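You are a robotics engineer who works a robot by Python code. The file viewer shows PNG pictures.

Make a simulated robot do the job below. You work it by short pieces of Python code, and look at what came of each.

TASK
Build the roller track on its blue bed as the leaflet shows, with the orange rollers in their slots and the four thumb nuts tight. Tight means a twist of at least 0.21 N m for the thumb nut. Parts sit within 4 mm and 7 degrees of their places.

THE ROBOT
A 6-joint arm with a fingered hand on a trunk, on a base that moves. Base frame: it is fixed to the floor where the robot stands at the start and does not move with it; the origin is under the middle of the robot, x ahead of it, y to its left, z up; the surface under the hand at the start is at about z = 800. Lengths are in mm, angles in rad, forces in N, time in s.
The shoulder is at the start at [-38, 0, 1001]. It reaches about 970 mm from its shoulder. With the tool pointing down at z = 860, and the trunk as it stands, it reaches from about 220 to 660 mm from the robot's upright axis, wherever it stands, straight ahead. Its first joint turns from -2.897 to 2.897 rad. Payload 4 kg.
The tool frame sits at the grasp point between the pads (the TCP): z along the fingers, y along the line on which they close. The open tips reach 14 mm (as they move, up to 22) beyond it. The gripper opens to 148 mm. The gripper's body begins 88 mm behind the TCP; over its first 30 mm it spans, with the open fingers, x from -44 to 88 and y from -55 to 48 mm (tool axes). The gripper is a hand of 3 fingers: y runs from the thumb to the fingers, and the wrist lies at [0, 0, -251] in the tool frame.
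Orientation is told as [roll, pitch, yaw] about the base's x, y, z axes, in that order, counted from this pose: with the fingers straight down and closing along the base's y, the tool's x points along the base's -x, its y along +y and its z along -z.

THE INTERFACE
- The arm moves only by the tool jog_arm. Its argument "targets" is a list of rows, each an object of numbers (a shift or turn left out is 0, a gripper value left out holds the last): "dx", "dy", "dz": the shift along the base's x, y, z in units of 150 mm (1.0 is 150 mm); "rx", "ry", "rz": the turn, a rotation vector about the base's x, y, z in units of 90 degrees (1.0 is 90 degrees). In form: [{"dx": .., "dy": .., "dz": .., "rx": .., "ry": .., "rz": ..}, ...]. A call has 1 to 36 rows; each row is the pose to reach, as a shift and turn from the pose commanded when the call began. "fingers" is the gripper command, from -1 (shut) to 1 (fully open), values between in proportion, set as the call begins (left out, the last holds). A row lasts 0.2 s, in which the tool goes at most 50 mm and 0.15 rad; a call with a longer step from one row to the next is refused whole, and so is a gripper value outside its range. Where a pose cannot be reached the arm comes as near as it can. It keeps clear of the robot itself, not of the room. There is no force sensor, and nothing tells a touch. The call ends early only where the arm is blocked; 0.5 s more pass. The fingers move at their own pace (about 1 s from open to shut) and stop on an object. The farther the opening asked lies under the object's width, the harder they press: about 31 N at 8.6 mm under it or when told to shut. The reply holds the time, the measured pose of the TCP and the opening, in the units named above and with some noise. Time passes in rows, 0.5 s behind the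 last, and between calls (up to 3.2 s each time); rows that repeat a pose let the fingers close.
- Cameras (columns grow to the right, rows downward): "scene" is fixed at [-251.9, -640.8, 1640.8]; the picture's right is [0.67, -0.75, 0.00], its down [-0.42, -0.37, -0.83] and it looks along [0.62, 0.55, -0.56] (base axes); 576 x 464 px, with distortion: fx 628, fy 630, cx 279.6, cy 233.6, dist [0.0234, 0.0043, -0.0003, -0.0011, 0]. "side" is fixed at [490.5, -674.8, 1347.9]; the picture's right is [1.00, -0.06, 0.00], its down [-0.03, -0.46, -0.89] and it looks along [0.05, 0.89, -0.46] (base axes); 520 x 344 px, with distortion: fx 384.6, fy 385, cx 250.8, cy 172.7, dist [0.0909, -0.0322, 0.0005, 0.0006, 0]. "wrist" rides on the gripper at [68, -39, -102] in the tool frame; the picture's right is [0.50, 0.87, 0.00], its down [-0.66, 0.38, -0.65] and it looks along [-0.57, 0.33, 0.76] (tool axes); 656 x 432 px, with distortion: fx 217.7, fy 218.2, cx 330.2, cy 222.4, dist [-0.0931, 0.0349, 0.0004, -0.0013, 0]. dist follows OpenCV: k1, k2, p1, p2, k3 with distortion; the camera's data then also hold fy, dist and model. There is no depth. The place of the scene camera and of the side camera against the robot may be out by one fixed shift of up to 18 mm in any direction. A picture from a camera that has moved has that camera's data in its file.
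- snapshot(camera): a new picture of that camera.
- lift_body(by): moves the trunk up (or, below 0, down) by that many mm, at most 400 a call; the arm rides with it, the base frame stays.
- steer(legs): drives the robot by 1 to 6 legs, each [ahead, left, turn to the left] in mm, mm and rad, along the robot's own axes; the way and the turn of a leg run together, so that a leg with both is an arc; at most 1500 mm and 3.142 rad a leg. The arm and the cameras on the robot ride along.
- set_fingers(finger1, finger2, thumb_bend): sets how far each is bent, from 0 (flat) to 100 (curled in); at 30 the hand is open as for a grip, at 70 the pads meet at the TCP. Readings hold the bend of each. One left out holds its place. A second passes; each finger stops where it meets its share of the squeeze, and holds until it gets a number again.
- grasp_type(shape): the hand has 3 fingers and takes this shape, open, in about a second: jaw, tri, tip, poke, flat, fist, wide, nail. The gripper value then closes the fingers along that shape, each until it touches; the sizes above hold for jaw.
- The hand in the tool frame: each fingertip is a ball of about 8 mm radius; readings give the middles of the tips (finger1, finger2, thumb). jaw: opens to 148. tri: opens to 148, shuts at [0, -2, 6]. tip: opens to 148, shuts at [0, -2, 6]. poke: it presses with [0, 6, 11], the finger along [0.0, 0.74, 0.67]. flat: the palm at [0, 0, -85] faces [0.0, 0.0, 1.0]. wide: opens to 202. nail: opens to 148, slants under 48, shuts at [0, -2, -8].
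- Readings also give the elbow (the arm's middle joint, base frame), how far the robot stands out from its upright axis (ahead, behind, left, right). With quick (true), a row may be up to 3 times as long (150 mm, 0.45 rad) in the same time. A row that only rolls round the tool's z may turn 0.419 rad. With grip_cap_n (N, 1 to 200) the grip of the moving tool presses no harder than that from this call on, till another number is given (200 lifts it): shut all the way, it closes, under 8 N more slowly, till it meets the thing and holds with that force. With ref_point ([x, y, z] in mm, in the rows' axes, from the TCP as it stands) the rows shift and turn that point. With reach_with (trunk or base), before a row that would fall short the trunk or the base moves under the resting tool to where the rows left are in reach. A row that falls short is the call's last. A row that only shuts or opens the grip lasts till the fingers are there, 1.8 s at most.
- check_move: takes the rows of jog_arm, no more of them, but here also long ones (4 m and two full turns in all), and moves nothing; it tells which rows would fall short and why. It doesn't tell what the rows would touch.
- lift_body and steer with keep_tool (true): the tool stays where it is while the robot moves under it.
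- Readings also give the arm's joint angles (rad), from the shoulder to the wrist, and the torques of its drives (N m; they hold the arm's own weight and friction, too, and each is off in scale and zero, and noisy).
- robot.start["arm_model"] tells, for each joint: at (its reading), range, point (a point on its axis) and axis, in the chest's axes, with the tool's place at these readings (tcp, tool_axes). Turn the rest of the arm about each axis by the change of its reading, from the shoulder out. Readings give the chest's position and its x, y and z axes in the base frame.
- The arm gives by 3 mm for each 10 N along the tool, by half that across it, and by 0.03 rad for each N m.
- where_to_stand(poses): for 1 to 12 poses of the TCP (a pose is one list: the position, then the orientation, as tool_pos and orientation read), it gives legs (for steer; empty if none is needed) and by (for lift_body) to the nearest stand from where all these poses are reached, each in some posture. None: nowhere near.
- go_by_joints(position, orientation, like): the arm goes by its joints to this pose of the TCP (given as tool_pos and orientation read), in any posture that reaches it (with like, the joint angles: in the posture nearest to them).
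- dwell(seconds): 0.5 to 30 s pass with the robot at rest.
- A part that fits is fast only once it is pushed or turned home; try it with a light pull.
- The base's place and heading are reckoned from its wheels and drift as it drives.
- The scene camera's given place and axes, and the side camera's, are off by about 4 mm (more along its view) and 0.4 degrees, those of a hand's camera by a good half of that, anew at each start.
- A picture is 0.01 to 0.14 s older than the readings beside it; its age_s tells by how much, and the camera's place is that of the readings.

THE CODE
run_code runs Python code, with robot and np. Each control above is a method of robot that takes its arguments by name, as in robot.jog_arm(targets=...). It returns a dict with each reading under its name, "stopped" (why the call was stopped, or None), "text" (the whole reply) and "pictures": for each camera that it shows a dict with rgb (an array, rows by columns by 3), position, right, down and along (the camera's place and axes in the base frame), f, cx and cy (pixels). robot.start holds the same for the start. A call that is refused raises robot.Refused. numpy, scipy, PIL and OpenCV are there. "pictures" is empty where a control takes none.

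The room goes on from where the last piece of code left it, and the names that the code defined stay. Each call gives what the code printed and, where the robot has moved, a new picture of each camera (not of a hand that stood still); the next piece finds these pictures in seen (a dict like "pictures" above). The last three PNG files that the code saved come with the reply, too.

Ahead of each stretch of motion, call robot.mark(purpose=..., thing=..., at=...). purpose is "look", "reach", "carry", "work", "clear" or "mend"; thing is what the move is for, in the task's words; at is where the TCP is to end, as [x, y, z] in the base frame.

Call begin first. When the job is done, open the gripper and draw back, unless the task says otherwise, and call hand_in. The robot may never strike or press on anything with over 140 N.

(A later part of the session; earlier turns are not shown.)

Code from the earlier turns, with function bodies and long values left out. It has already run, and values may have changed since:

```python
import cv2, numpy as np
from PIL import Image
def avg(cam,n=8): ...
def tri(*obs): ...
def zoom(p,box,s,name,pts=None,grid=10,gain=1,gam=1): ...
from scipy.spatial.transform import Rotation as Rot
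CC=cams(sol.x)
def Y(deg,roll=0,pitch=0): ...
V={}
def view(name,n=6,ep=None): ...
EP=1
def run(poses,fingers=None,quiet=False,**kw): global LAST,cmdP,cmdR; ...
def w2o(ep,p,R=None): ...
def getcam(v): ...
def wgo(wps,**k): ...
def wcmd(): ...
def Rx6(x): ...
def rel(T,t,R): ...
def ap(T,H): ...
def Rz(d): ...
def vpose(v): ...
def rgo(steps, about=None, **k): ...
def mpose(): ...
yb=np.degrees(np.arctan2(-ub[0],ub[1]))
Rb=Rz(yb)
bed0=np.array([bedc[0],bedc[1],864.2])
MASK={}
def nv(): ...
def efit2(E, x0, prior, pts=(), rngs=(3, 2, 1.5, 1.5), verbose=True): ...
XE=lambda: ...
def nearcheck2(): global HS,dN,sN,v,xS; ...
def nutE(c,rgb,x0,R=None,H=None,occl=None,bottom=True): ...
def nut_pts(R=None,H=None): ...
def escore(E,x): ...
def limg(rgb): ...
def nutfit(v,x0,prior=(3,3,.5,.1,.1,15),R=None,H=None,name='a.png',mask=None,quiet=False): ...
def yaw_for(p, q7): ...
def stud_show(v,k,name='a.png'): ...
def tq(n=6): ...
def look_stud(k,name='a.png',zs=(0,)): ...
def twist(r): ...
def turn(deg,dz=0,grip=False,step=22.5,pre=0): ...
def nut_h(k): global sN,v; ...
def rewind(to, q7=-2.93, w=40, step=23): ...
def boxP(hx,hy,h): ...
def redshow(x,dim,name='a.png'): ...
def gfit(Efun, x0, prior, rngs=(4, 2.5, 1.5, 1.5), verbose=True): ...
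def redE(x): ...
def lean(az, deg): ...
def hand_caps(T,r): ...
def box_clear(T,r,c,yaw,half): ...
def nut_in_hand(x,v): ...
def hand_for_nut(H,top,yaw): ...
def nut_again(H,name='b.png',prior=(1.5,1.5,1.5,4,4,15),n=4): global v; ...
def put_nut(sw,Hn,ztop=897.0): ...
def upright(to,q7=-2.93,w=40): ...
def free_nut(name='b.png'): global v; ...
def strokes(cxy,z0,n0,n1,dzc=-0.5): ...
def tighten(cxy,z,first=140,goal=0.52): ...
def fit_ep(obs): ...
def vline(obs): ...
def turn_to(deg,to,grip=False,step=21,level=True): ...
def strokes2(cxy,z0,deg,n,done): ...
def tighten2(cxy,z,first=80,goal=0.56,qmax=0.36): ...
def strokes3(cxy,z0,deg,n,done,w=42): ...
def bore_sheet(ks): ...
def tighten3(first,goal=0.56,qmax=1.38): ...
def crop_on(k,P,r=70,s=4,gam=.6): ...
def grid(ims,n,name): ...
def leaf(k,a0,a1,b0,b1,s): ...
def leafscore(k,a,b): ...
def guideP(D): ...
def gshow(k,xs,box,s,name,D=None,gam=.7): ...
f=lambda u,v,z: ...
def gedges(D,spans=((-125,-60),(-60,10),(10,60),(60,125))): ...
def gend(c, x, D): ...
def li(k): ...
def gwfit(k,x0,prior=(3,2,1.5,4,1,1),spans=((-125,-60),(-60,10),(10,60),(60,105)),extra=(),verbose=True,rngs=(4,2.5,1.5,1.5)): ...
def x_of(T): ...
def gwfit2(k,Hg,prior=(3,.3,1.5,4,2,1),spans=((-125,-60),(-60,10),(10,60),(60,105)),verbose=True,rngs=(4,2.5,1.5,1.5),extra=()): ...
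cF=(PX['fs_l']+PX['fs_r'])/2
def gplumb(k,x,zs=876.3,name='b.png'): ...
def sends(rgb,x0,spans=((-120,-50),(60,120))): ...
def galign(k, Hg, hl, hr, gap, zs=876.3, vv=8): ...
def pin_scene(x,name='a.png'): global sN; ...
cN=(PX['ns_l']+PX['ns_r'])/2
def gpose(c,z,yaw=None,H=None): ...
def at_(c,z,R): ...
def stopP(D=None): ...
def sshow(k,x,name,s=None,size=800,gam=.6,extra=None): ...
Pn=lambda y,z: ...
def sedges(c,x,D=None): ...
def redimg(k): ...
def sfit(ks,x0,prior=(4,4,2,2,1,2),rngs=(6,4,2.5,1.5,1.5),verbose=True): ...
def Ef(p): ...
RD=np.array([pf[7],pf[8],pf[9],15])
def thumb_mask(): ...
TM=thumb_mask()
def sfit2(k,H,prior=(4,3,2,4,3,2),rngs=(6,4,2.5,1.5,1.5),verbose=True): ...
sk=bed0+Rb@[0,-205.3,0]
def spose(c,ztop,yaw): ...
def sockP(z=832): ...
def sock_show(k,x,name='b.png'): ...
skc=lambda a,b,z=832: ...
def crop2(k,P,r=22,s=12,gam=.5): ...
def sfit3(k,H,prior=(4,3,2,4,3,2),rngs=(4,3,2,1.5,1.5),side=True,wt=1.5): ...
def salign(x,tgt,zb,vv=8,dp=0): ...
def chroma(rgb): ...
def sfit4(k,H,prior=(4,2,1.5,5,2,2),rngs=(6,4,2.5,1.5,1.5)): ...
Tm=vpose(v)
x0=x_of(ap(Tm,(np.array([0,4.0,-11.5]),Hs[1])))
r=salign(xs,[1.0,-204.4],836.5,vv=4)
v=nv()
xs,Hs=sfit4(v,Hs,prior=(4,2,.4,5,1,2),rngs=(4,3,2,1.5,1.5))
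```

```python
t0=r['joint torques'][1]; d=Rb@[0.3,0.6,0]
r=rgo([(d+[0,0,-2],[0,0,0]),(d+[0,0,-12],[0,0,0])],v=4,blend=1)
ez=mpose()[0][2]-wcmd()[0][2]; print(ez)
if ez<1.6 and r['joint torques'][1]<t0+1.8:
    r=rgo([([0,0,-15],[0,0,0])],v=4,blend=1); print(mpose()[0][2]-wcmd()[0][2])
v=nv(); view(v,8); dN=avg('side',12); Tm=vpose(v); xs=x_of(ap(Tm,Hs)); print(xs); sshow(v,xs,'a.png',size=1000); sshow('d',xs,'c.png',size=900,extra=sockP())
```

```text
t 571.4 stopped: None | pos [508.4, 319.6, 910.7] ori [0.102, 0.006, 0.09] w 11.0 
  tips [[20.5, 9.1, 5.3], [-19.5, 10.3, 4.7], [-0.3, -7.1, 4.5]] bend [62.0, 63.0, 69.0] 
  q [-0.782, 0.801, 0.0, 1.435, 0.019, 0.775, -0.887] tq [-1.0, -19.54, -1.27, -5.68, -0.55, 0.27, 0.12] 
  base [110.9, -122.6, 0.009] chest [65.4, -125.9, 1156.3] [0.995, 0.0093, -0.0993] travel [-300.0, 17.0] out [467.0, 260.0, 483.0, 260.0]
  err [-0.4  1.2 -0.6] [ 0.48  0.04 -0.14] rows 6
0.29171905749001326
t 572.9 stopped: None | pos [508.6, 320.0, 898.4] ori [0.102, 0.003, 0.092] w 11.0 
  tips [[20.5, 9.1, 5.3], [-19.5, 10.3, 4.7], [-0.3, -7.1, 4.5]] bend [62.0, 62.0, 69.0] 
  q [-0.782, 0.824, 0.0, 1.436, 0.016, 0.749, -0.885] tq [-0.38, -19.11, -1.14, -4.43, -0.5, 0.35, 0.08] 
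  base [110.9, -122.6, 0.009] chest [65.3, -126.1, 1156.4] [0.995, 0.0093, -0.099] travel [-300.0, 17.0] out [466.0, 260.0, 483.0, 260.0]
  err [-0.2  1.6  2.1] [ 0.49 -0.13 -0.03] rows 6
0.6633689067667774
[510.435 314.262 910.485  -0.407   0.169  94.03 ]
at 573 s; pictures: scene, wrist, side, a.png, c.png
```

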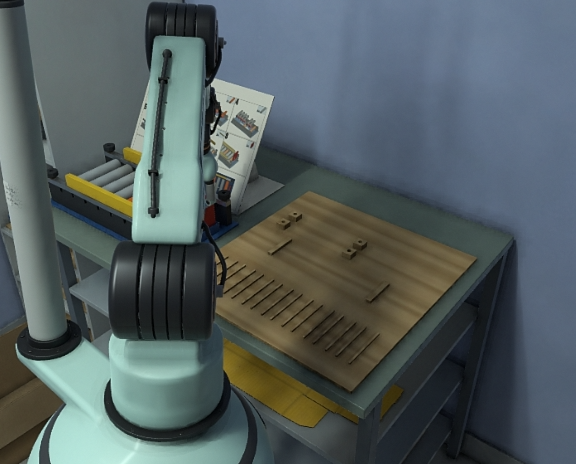

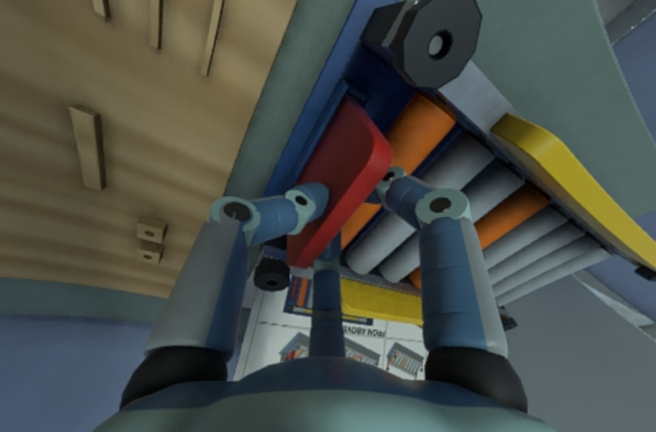

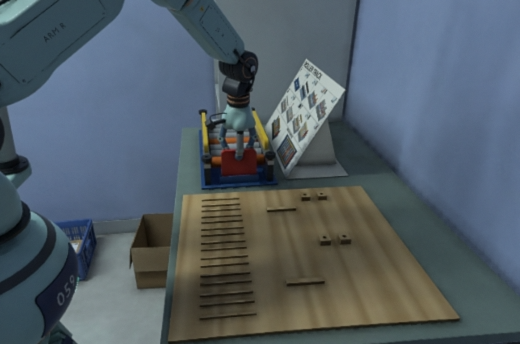

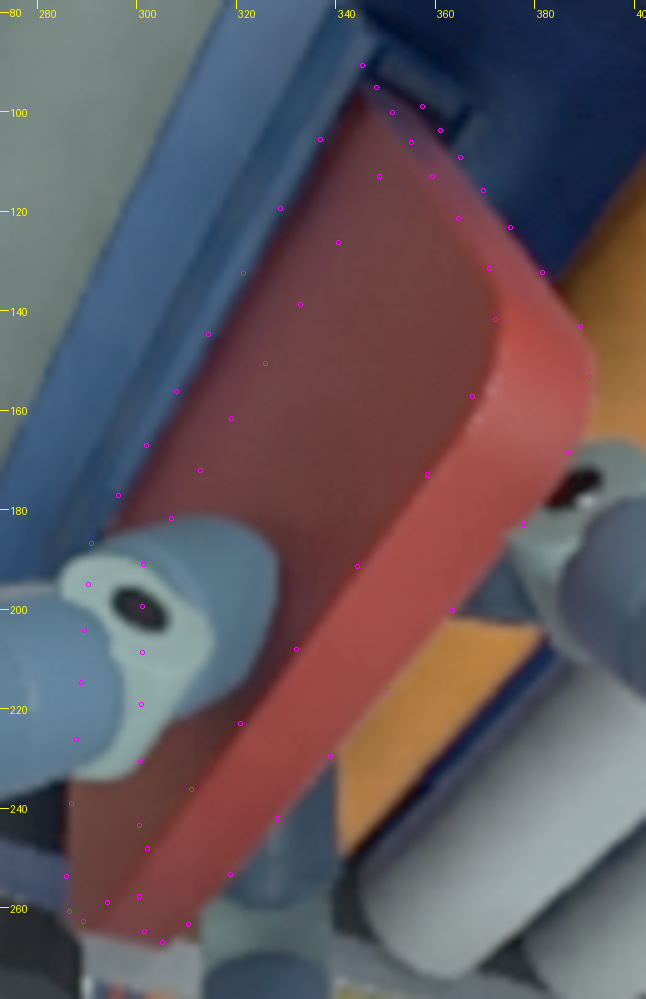

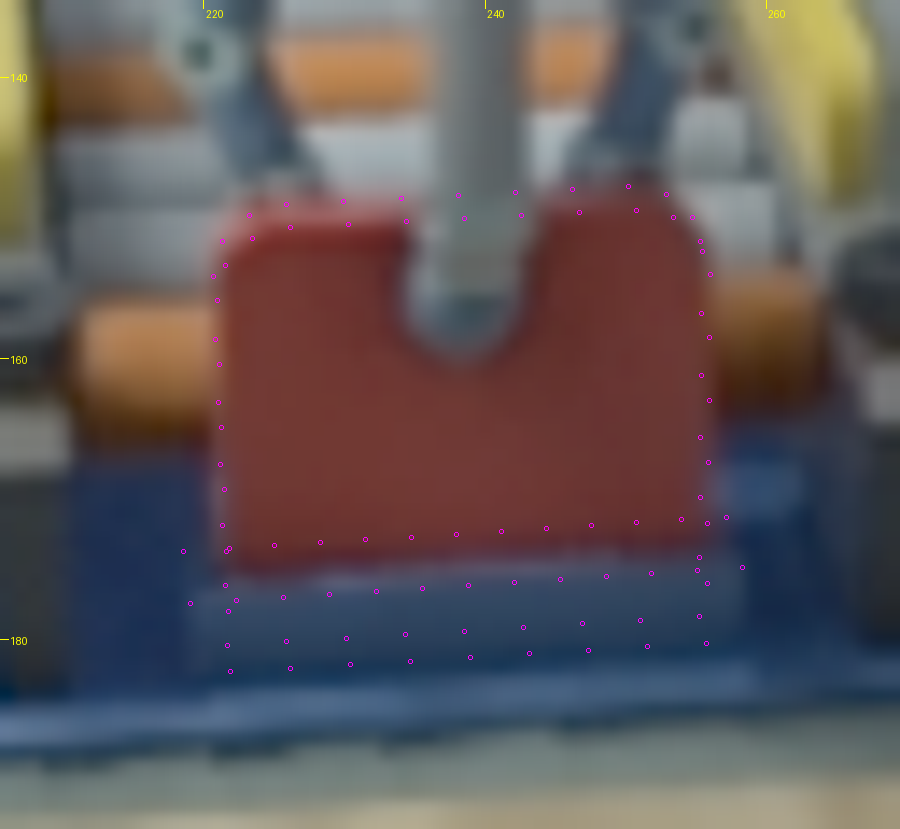

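```python
robot.mark(purpose='work',thing='press the red stop home',at=[float(x) for x in w2o(EP,wcmd()[0]+[0,0,-3.5])])
z0=np.mean([mpose()[0][2] for _ in range(3)]); vp=v
r=rgo([([0,0,-3.5],[0,0,0])],v=3,blend=1); z1=np.mean([mpose()[0][2] for _ in range(3)]); print(z0,z1,wcmd()[0][2])
v=nv(); view(v,8); dP=dN; dN=avg('side',12)
grid([zoom(V[k],(270,70,410,280),4,'a.png',gam=.6,grid=20) for k in(vp,v)],2,'a.png')
grid([zoom(im,(210,135,266,190),10,'b.png',gam=.6,grid=5) for im in(dP,dN)],2,'b.png')
```

```text
t 573.8 stopped: None | pos [508.7, 319.7, 897.9] ori [0.103, 0.002, 0.09] w 10.9 
  tips [[20.5, 9.1, 5.3], [-19.5, 10.3, 4.7], [-0.3, -7.1, 4.5]] bend [62.0, 63.0, 69.0] 
  q [-0.782, 0.824, 0.0, 1.438, 0.017, 0.744, -0.887] tq [-0.22, -15.46, -1.25, -2.8, -0.62, 0.37, 0.1] 
  base [110.9, -122.6, 0.009] chest [65.0, -126.5, 1156.4] [0.9951, 0.0093, -0.0987] travel [-300.0, 17.0] out [466.0, 260.0, 482.0, 260.0]
  err [-0.1  1.3  5.1] [ 0.55 -0.18 -0.14] rows 3
897.0119454073259 897.2289957895233 892.848576500559
at 574 s; pictures: scene, wrist, side, a.png, b.png
```

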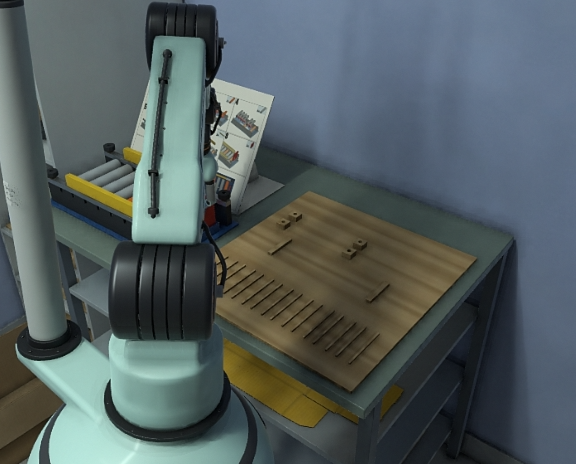

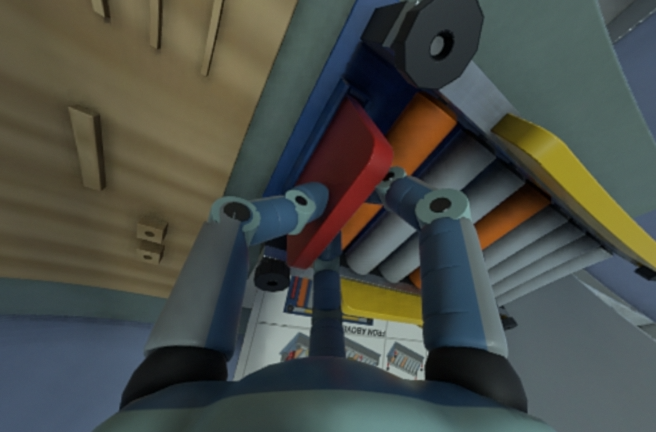

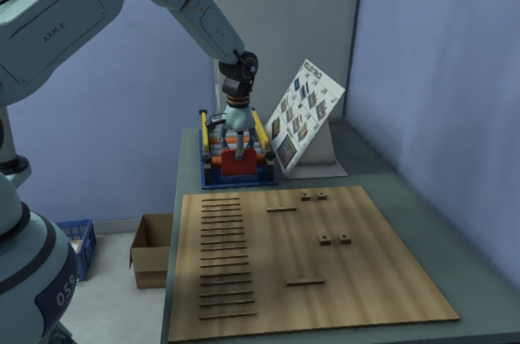

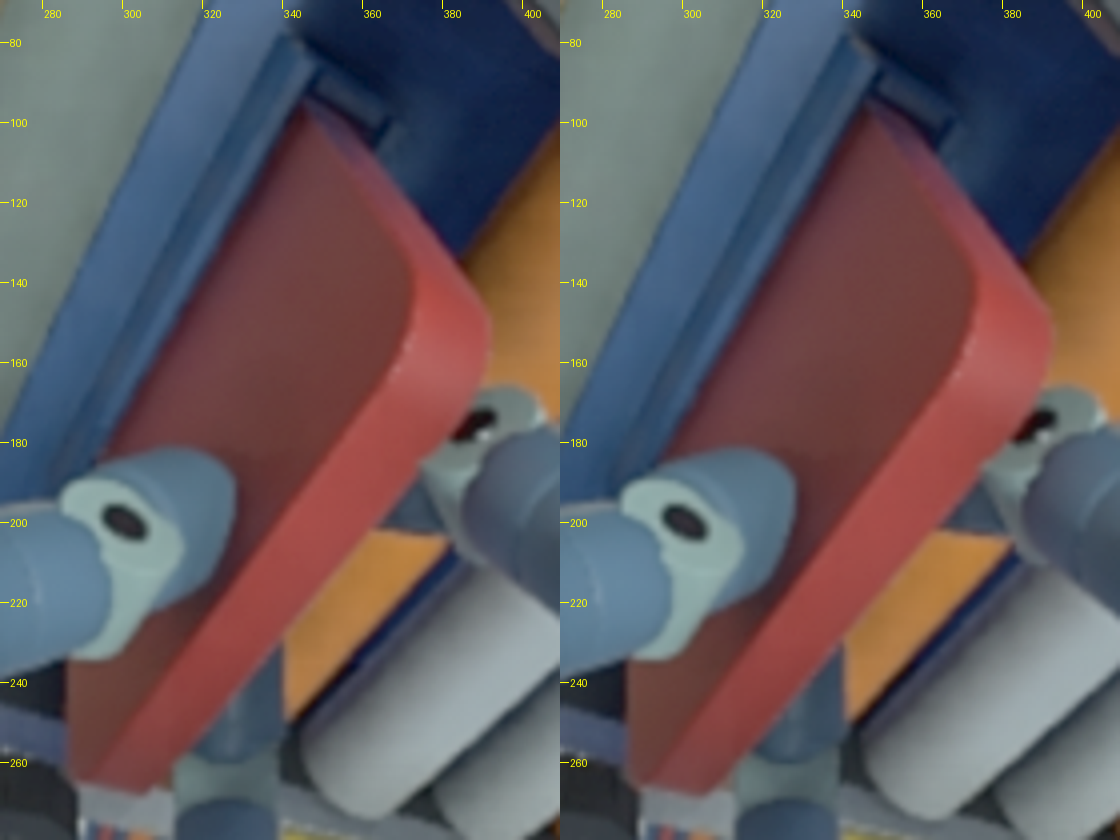

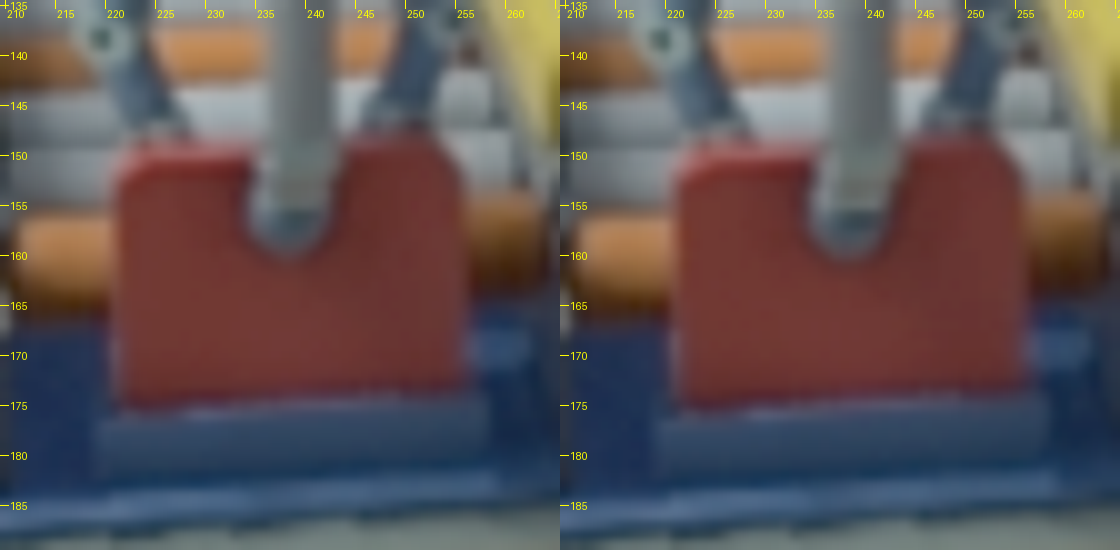

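```python
p,R=wcmd(); uy=Rb@[0,1,0]; pe=np.array([470,190,1010.]); Re=Y(25)
robot.mark(purpose='clear',thing='red stop',at=[float(x) for x in w2o(EP,pe)])
r=run([w2o(EP,p+uy*a+[0,0,z],R) for a,z in((0.5,3.5),(1,5),(1,5))],76,quiet=True)
r=wgo([(p+uy+[0,0,70],R),(pe,Re)],blend=25)
v=nv(); view(v,10); sN=avg('scene',12); dN=avg('side',12)
zoom(V[v],(0,0,656,432),2,'a.png',gam=.7,grid=0); zoom(dN,(190,95,290,195),10,'b.png',gam=.7,grid=10); zoom(sN,(30,120,250,280),5.5,'c.png',gam=.7,grid=20)
```

```text
err [0.1 0.8 0.3] [ 0.03 -0.11 -0.08] rows 3
t 576.9 stopped: None | pos [468.5, 193.6, 1009.5] ori [0.001, 0.001, 0.444] w 75.9 
  tips [[39.3, 22.7, 6.2], [-39.5, 23.1, 6.0], [0.0, -45.7, 5.8]] bend [49.0, 49.0, 50.0] 
  q [-0.716, 0.419, 0.0, 1.813, -0.086, 0.836, -1.234] tq [-1.95, -14.95, -1.24, -5.91, -0.28, -0.02, 0.19] 
  base [110.9, -122.6, 0.009] chest [65.6, -126.0, 1156.3] [0.995, 0.0093, -0.0993] travel [-300.0, 17.0] out [422.0, 260.0, 386.0, 260.0]
  err [-1.  -2.4 -0.5] [0.03 0.08 0.01] rows 7
at 577 s; pictures: scene, wrist, side, a.png, b.png, c.png
```

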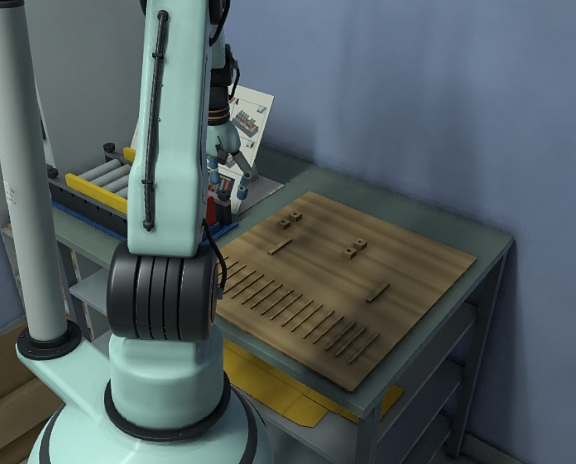

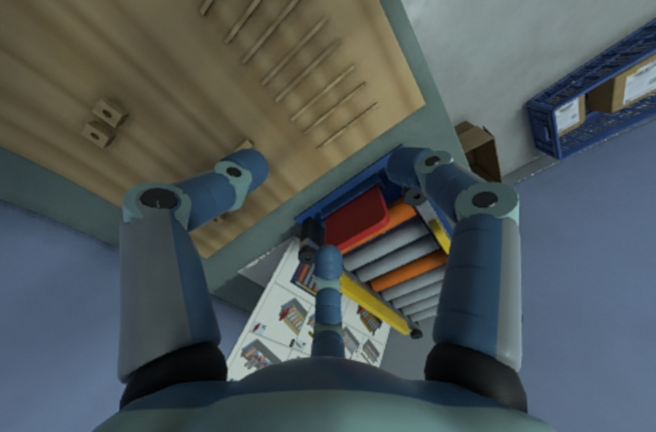

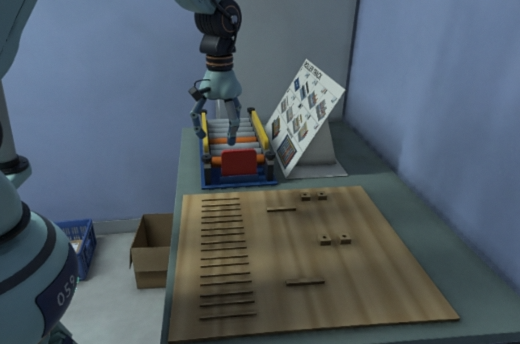

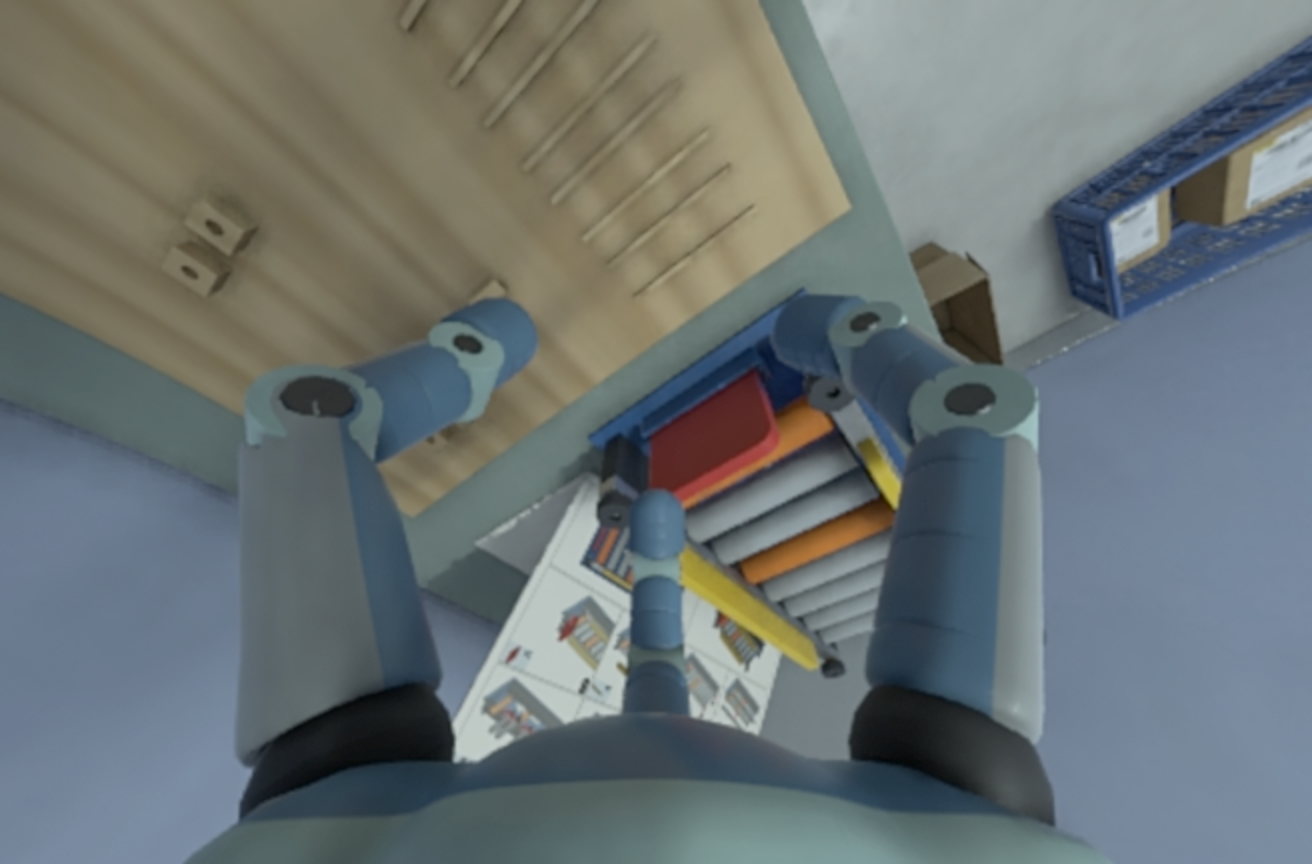

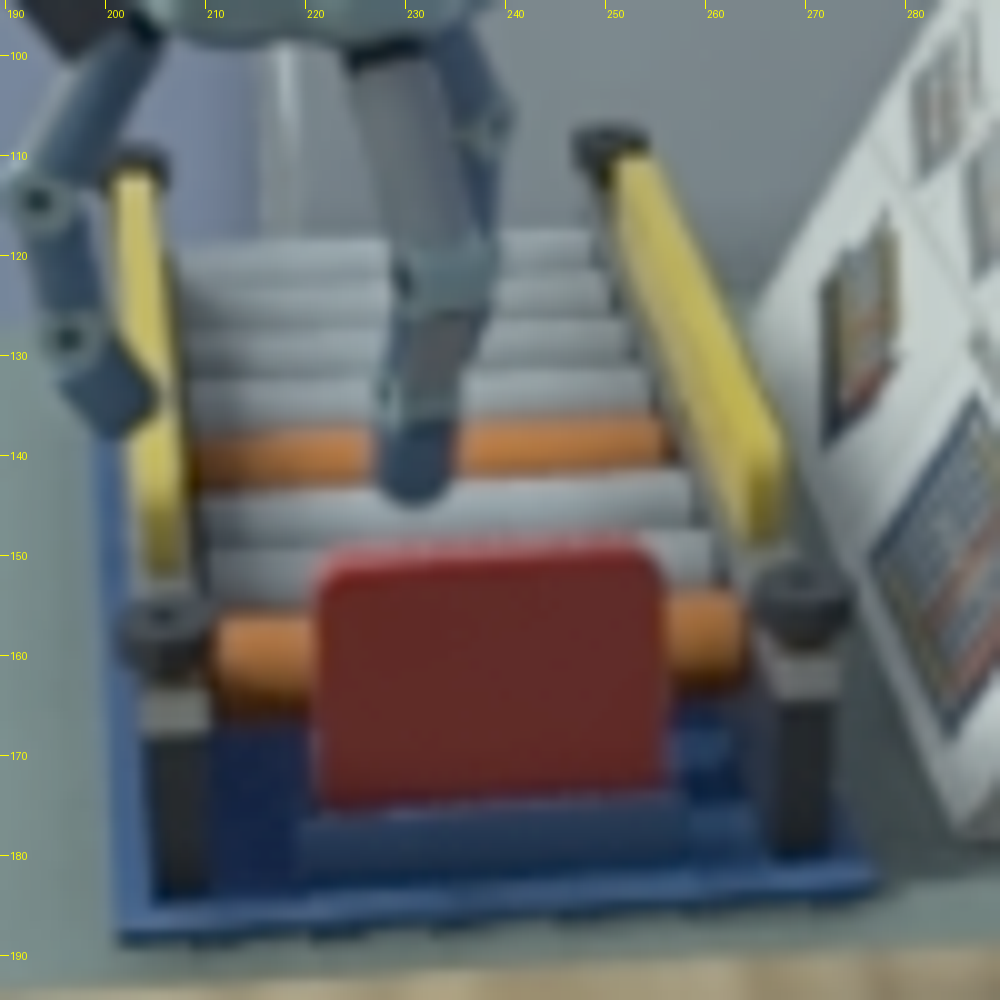

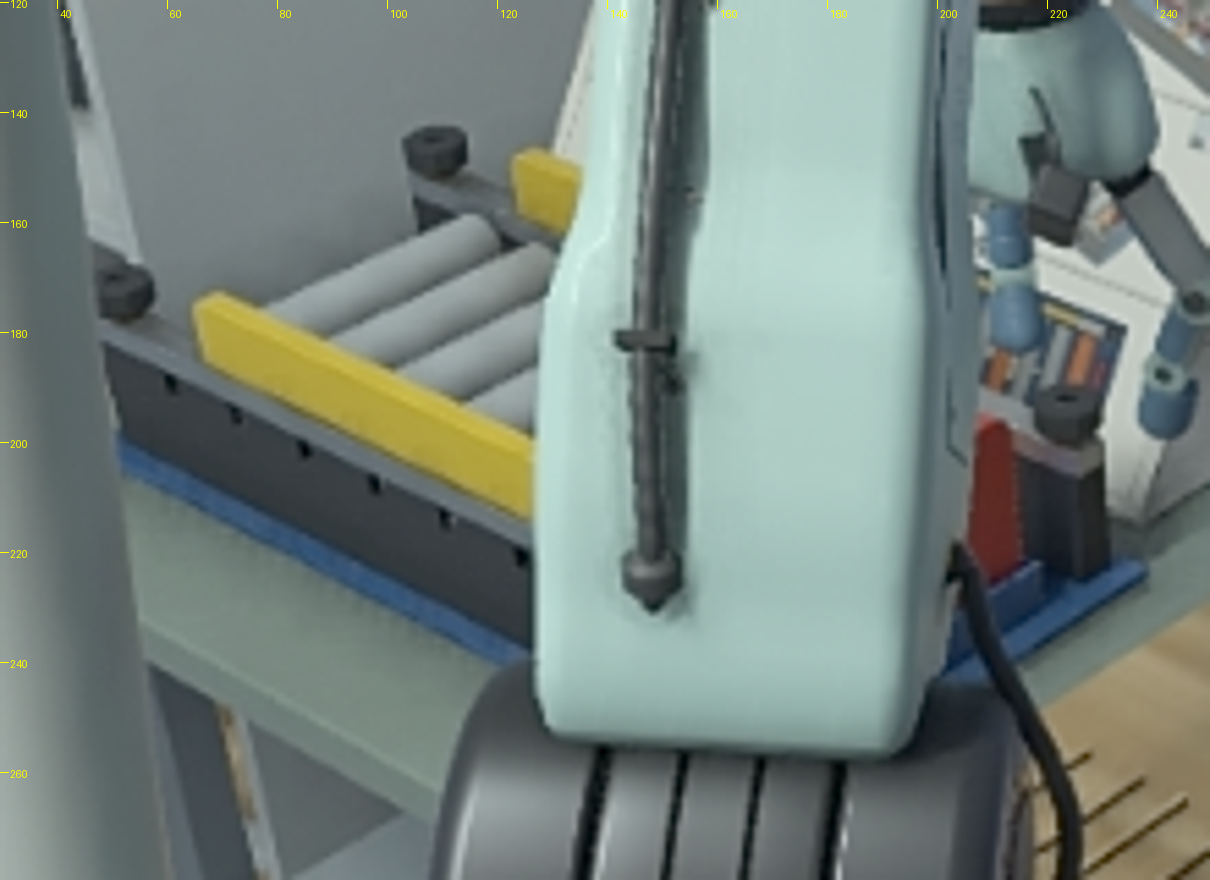

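```python
cs,cd,cw=getcam('s'),getcam('d'),getcam(v)
x0=np.r_[sk[:2],908.7,0,0,yb+90]; hx,hy,h,rr=RD
def Ef(p):
    x=np.r_[p[:6]]; R=Rx6(x); E=[]; Lw=li(v); Ld=limg(dN['rgb']); Ls=limg(sN['rgb']); W=lambda a:R@np.array(a,float)+x[:3]
    cw2=dict(cw); cw2['position']=cw['position']+p[6:9]
    for c_,L,es in((cw2,Lw,[([-hx,-25,0],[-hx,32,0]),([hx,-25,0],[hx,32,0]),([-hx,hy,-17],[-hx,hy,-70]),([hx,hy,-17],[hx,hy,-70]),([-hx,-hy,-35],[-hx,-hy,-70])]),
                   (cd,LD,[([hx,-32,0],[hx,32,0]),([-hx,hy,-17],[-hx,hy,-70]),([-hx,-hy,-17],[-hx,-hy,-70])]),(cs,LS,[([-hx,-hy,-17],[-hx,-hy,-70])])):
        E+=[(c_,L,W(a),W(b)) for a,b in es]
    E+=[(cw2,Lw,skc(a,-11.5),skc(b,-11.5)) for a,b in((-50,0),(0,50))]
    return E
LD=limg(dN['rgb']); LS=limg(sN['rgb'])
pf=gfit(Ef,np.r_[x0,0,0,0],[3,3,3,3,3,3,1.5,1.5,1],rngs=(3,2,1.5)); xf=pf[:6]
print('stop top in bed axes',(xf[:3]-bed0)@Rb,'bottom',(xf[:3]+Rx6(xf)@[0,0,-h]-bed0)@Rb,'bottom z',xf[2]-h)
sshow(v,xf,'a.png',size=900,extra=sockP())
S0=CC['s']['rgb']
for nm,us,ud in(('bed near-right top corner',(172.8,265.8),(201.4,187.3)),('bed far-right top corner',(237.8,223.0),(277.2,182.2))): print(nm,tri((cs,np.array(us)),(cd,np.array(ud))))
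xn=np.r_[cN[:2],907.6,0,0,yb-.3]; xg=np.r_[cF[:2],907.6,0,0,yb-.3]
gshow('d',[xn,xg],(190,100,290,170),11,'b.png'); gshow('s',[xn,xg],(55,135,145,225),10,'c.png')
```

```text
[510.07 309.66 906.04   0.4    1.02  95.36  -0.1   -3.61  -1.67] sd [0.47 0.55 0.56 0.9  0.53 0.56 0.45 0.5  0.75]
[(13, 0.0), (13, 0.1), (6, 0.3), (7, -0.3), (4, 0.2), (7, 0.0), (5, 0.2), (5, 0.1), (6, -0.1), (10, 0.0), (9, 0.1)]
stop top in bed axes [   0.419 -208.978   41.843] bottom [  -1.341 -209.708  -57.248] bottom z 806.9336432029281
bed near-right top corner (array([403.477, 281.854, 809.933]), [array([-0. , -0.2]), array([-0.1,  0.2])])
bed far-right top corner (array([620.655, 299.224, 808.872]), [array([-0. , -0.4]), array([-0.1,  0.3])])
at 577 s; pictures: a.png, b.png, c.png
```

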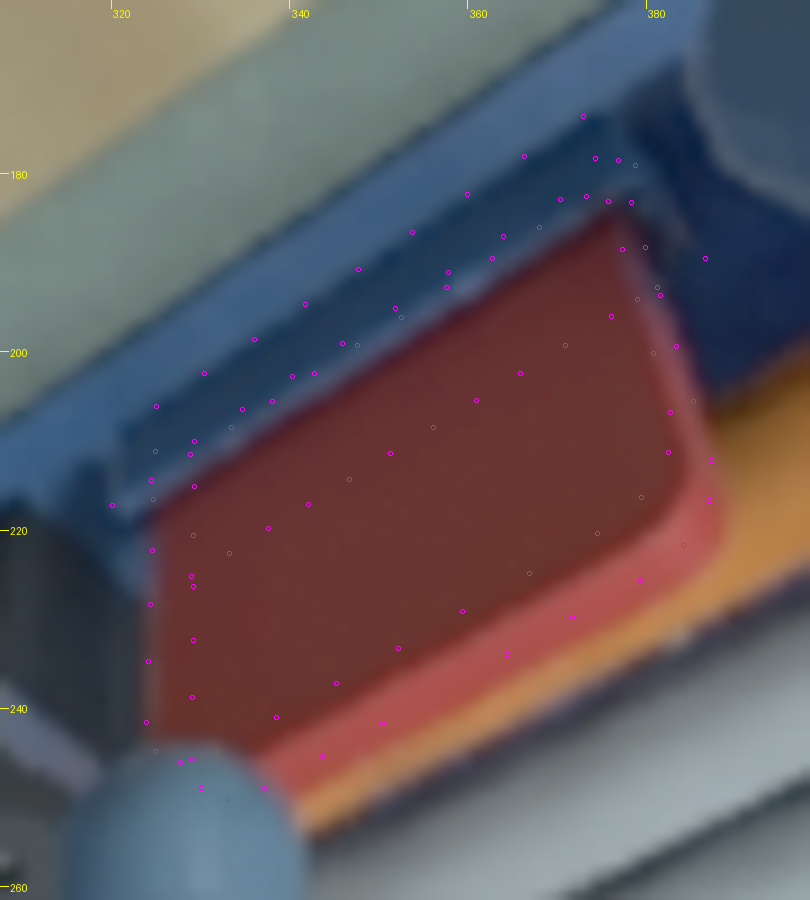

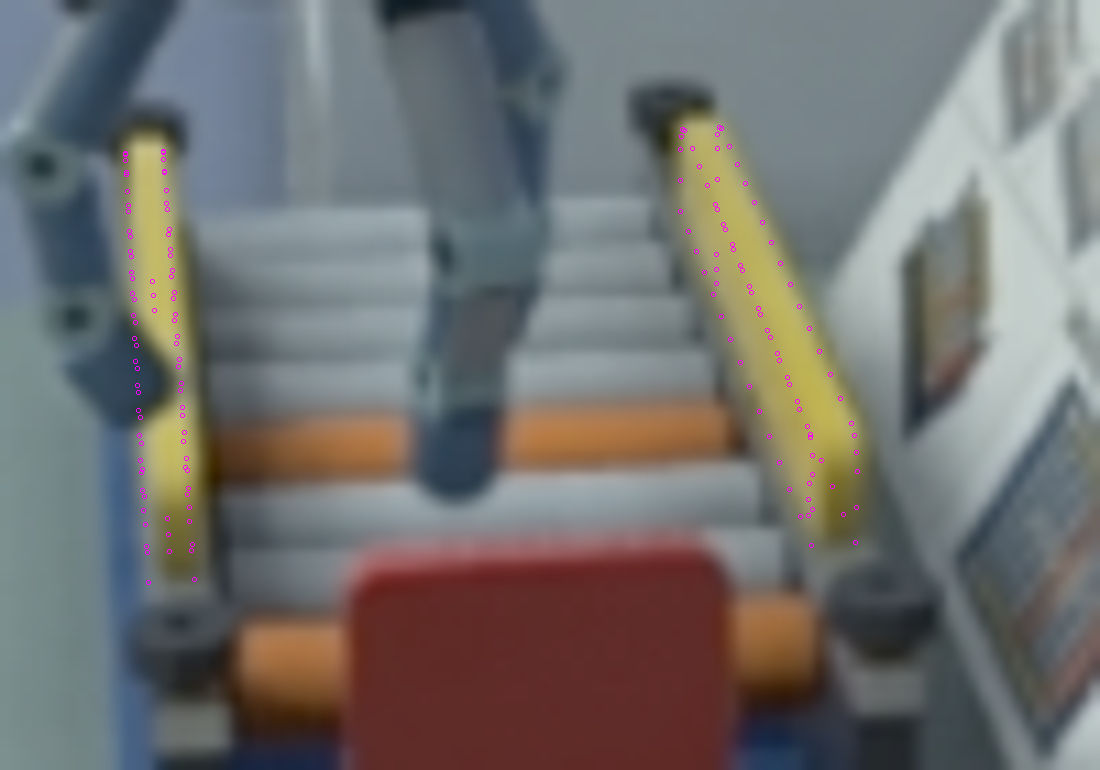

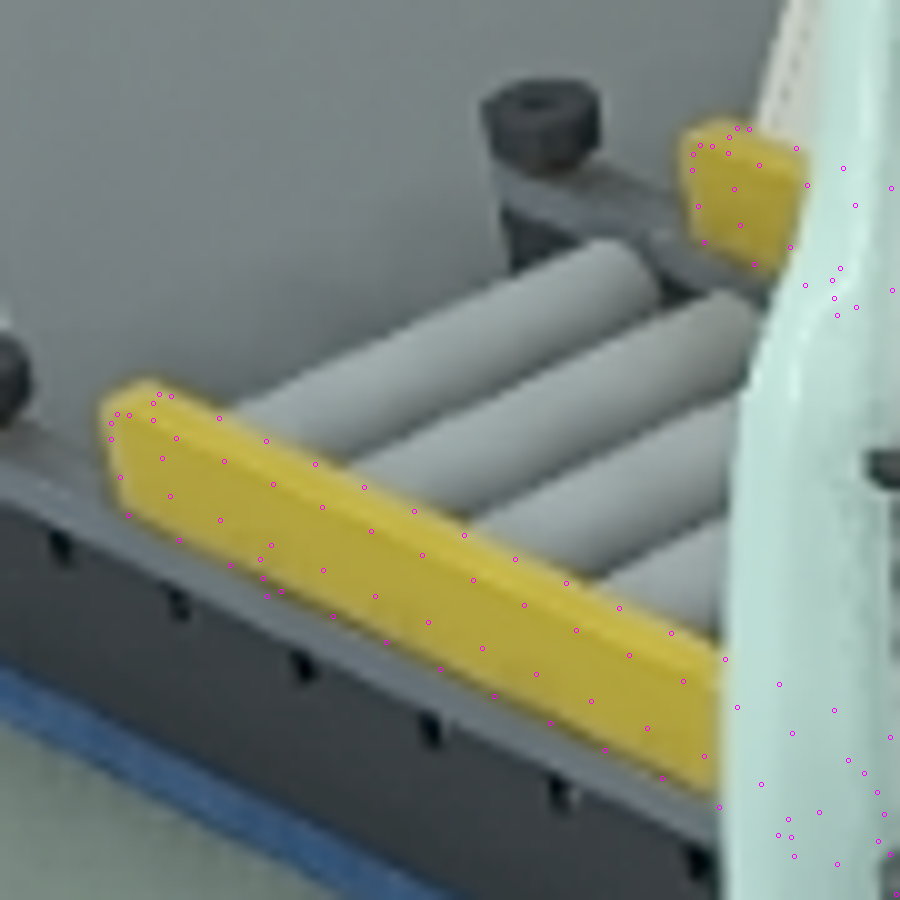

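```python
s0=robot.start['pictures']['scene']['rgb']; d0=robot.start['pictures']['side']['rgb']
W=Image.new('RGB',(576*2,464+344))
W.paste(Image.fromarray(s0),(0,0)); W.paste(Image.fromarray(sN['rgb']),(576,0)); W.paste(Image.fromarray(d0),(0,464)); W.paste(Image.fromarray(dN['rgb']),(576,464)); W.save('a.png')
g=lambda a:cv2.cvtColor(a,cv2.COLOR_RGB2GRAY).astype(np.float32)
for nm,(x0_,y0_,x1_,y1_) in dict(leaflet=(290,55,350,125),stand=(305,160,352,180),bed_corner=(195,184,215,192),board=(420,305,470,330)).items():
    a=g(d0)[y0_:y1_,x0_:x1_]; b=g(dN['rgb'])[y0_-4:y1_+4,x0_-4:x1_+4]; m=cv2.matchTemplate(b,a,cv2.TM_CCOEFF_NORMED); print(nm,np.array(np.unravel_index(m.argmax(),m.shape))-4,round(float(m.max()),2))
```

```text
leaflet [0 0] 1.0
stand [0 0] 0.7
bed_corner [0 0] 0.8
board [0 2] 0.47
at 577 s; pictures: a.png
```

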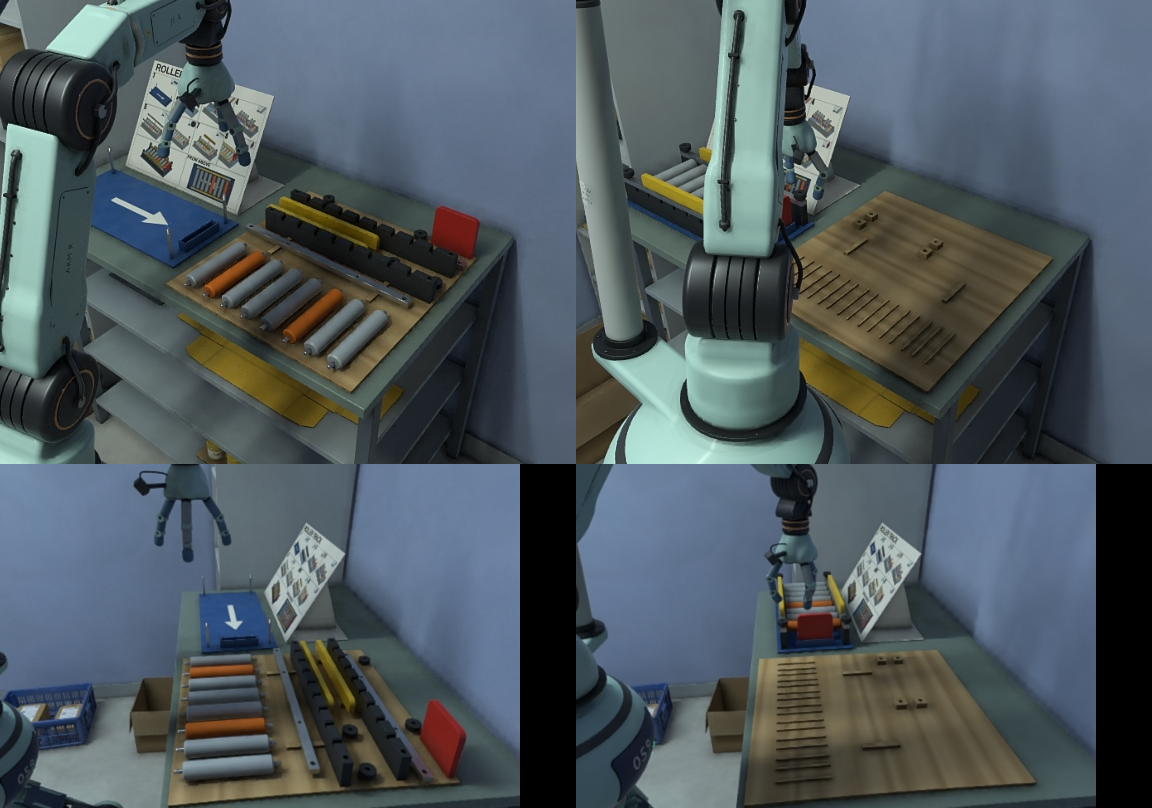

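Request:
hand_in()

```text
Handed in.
```

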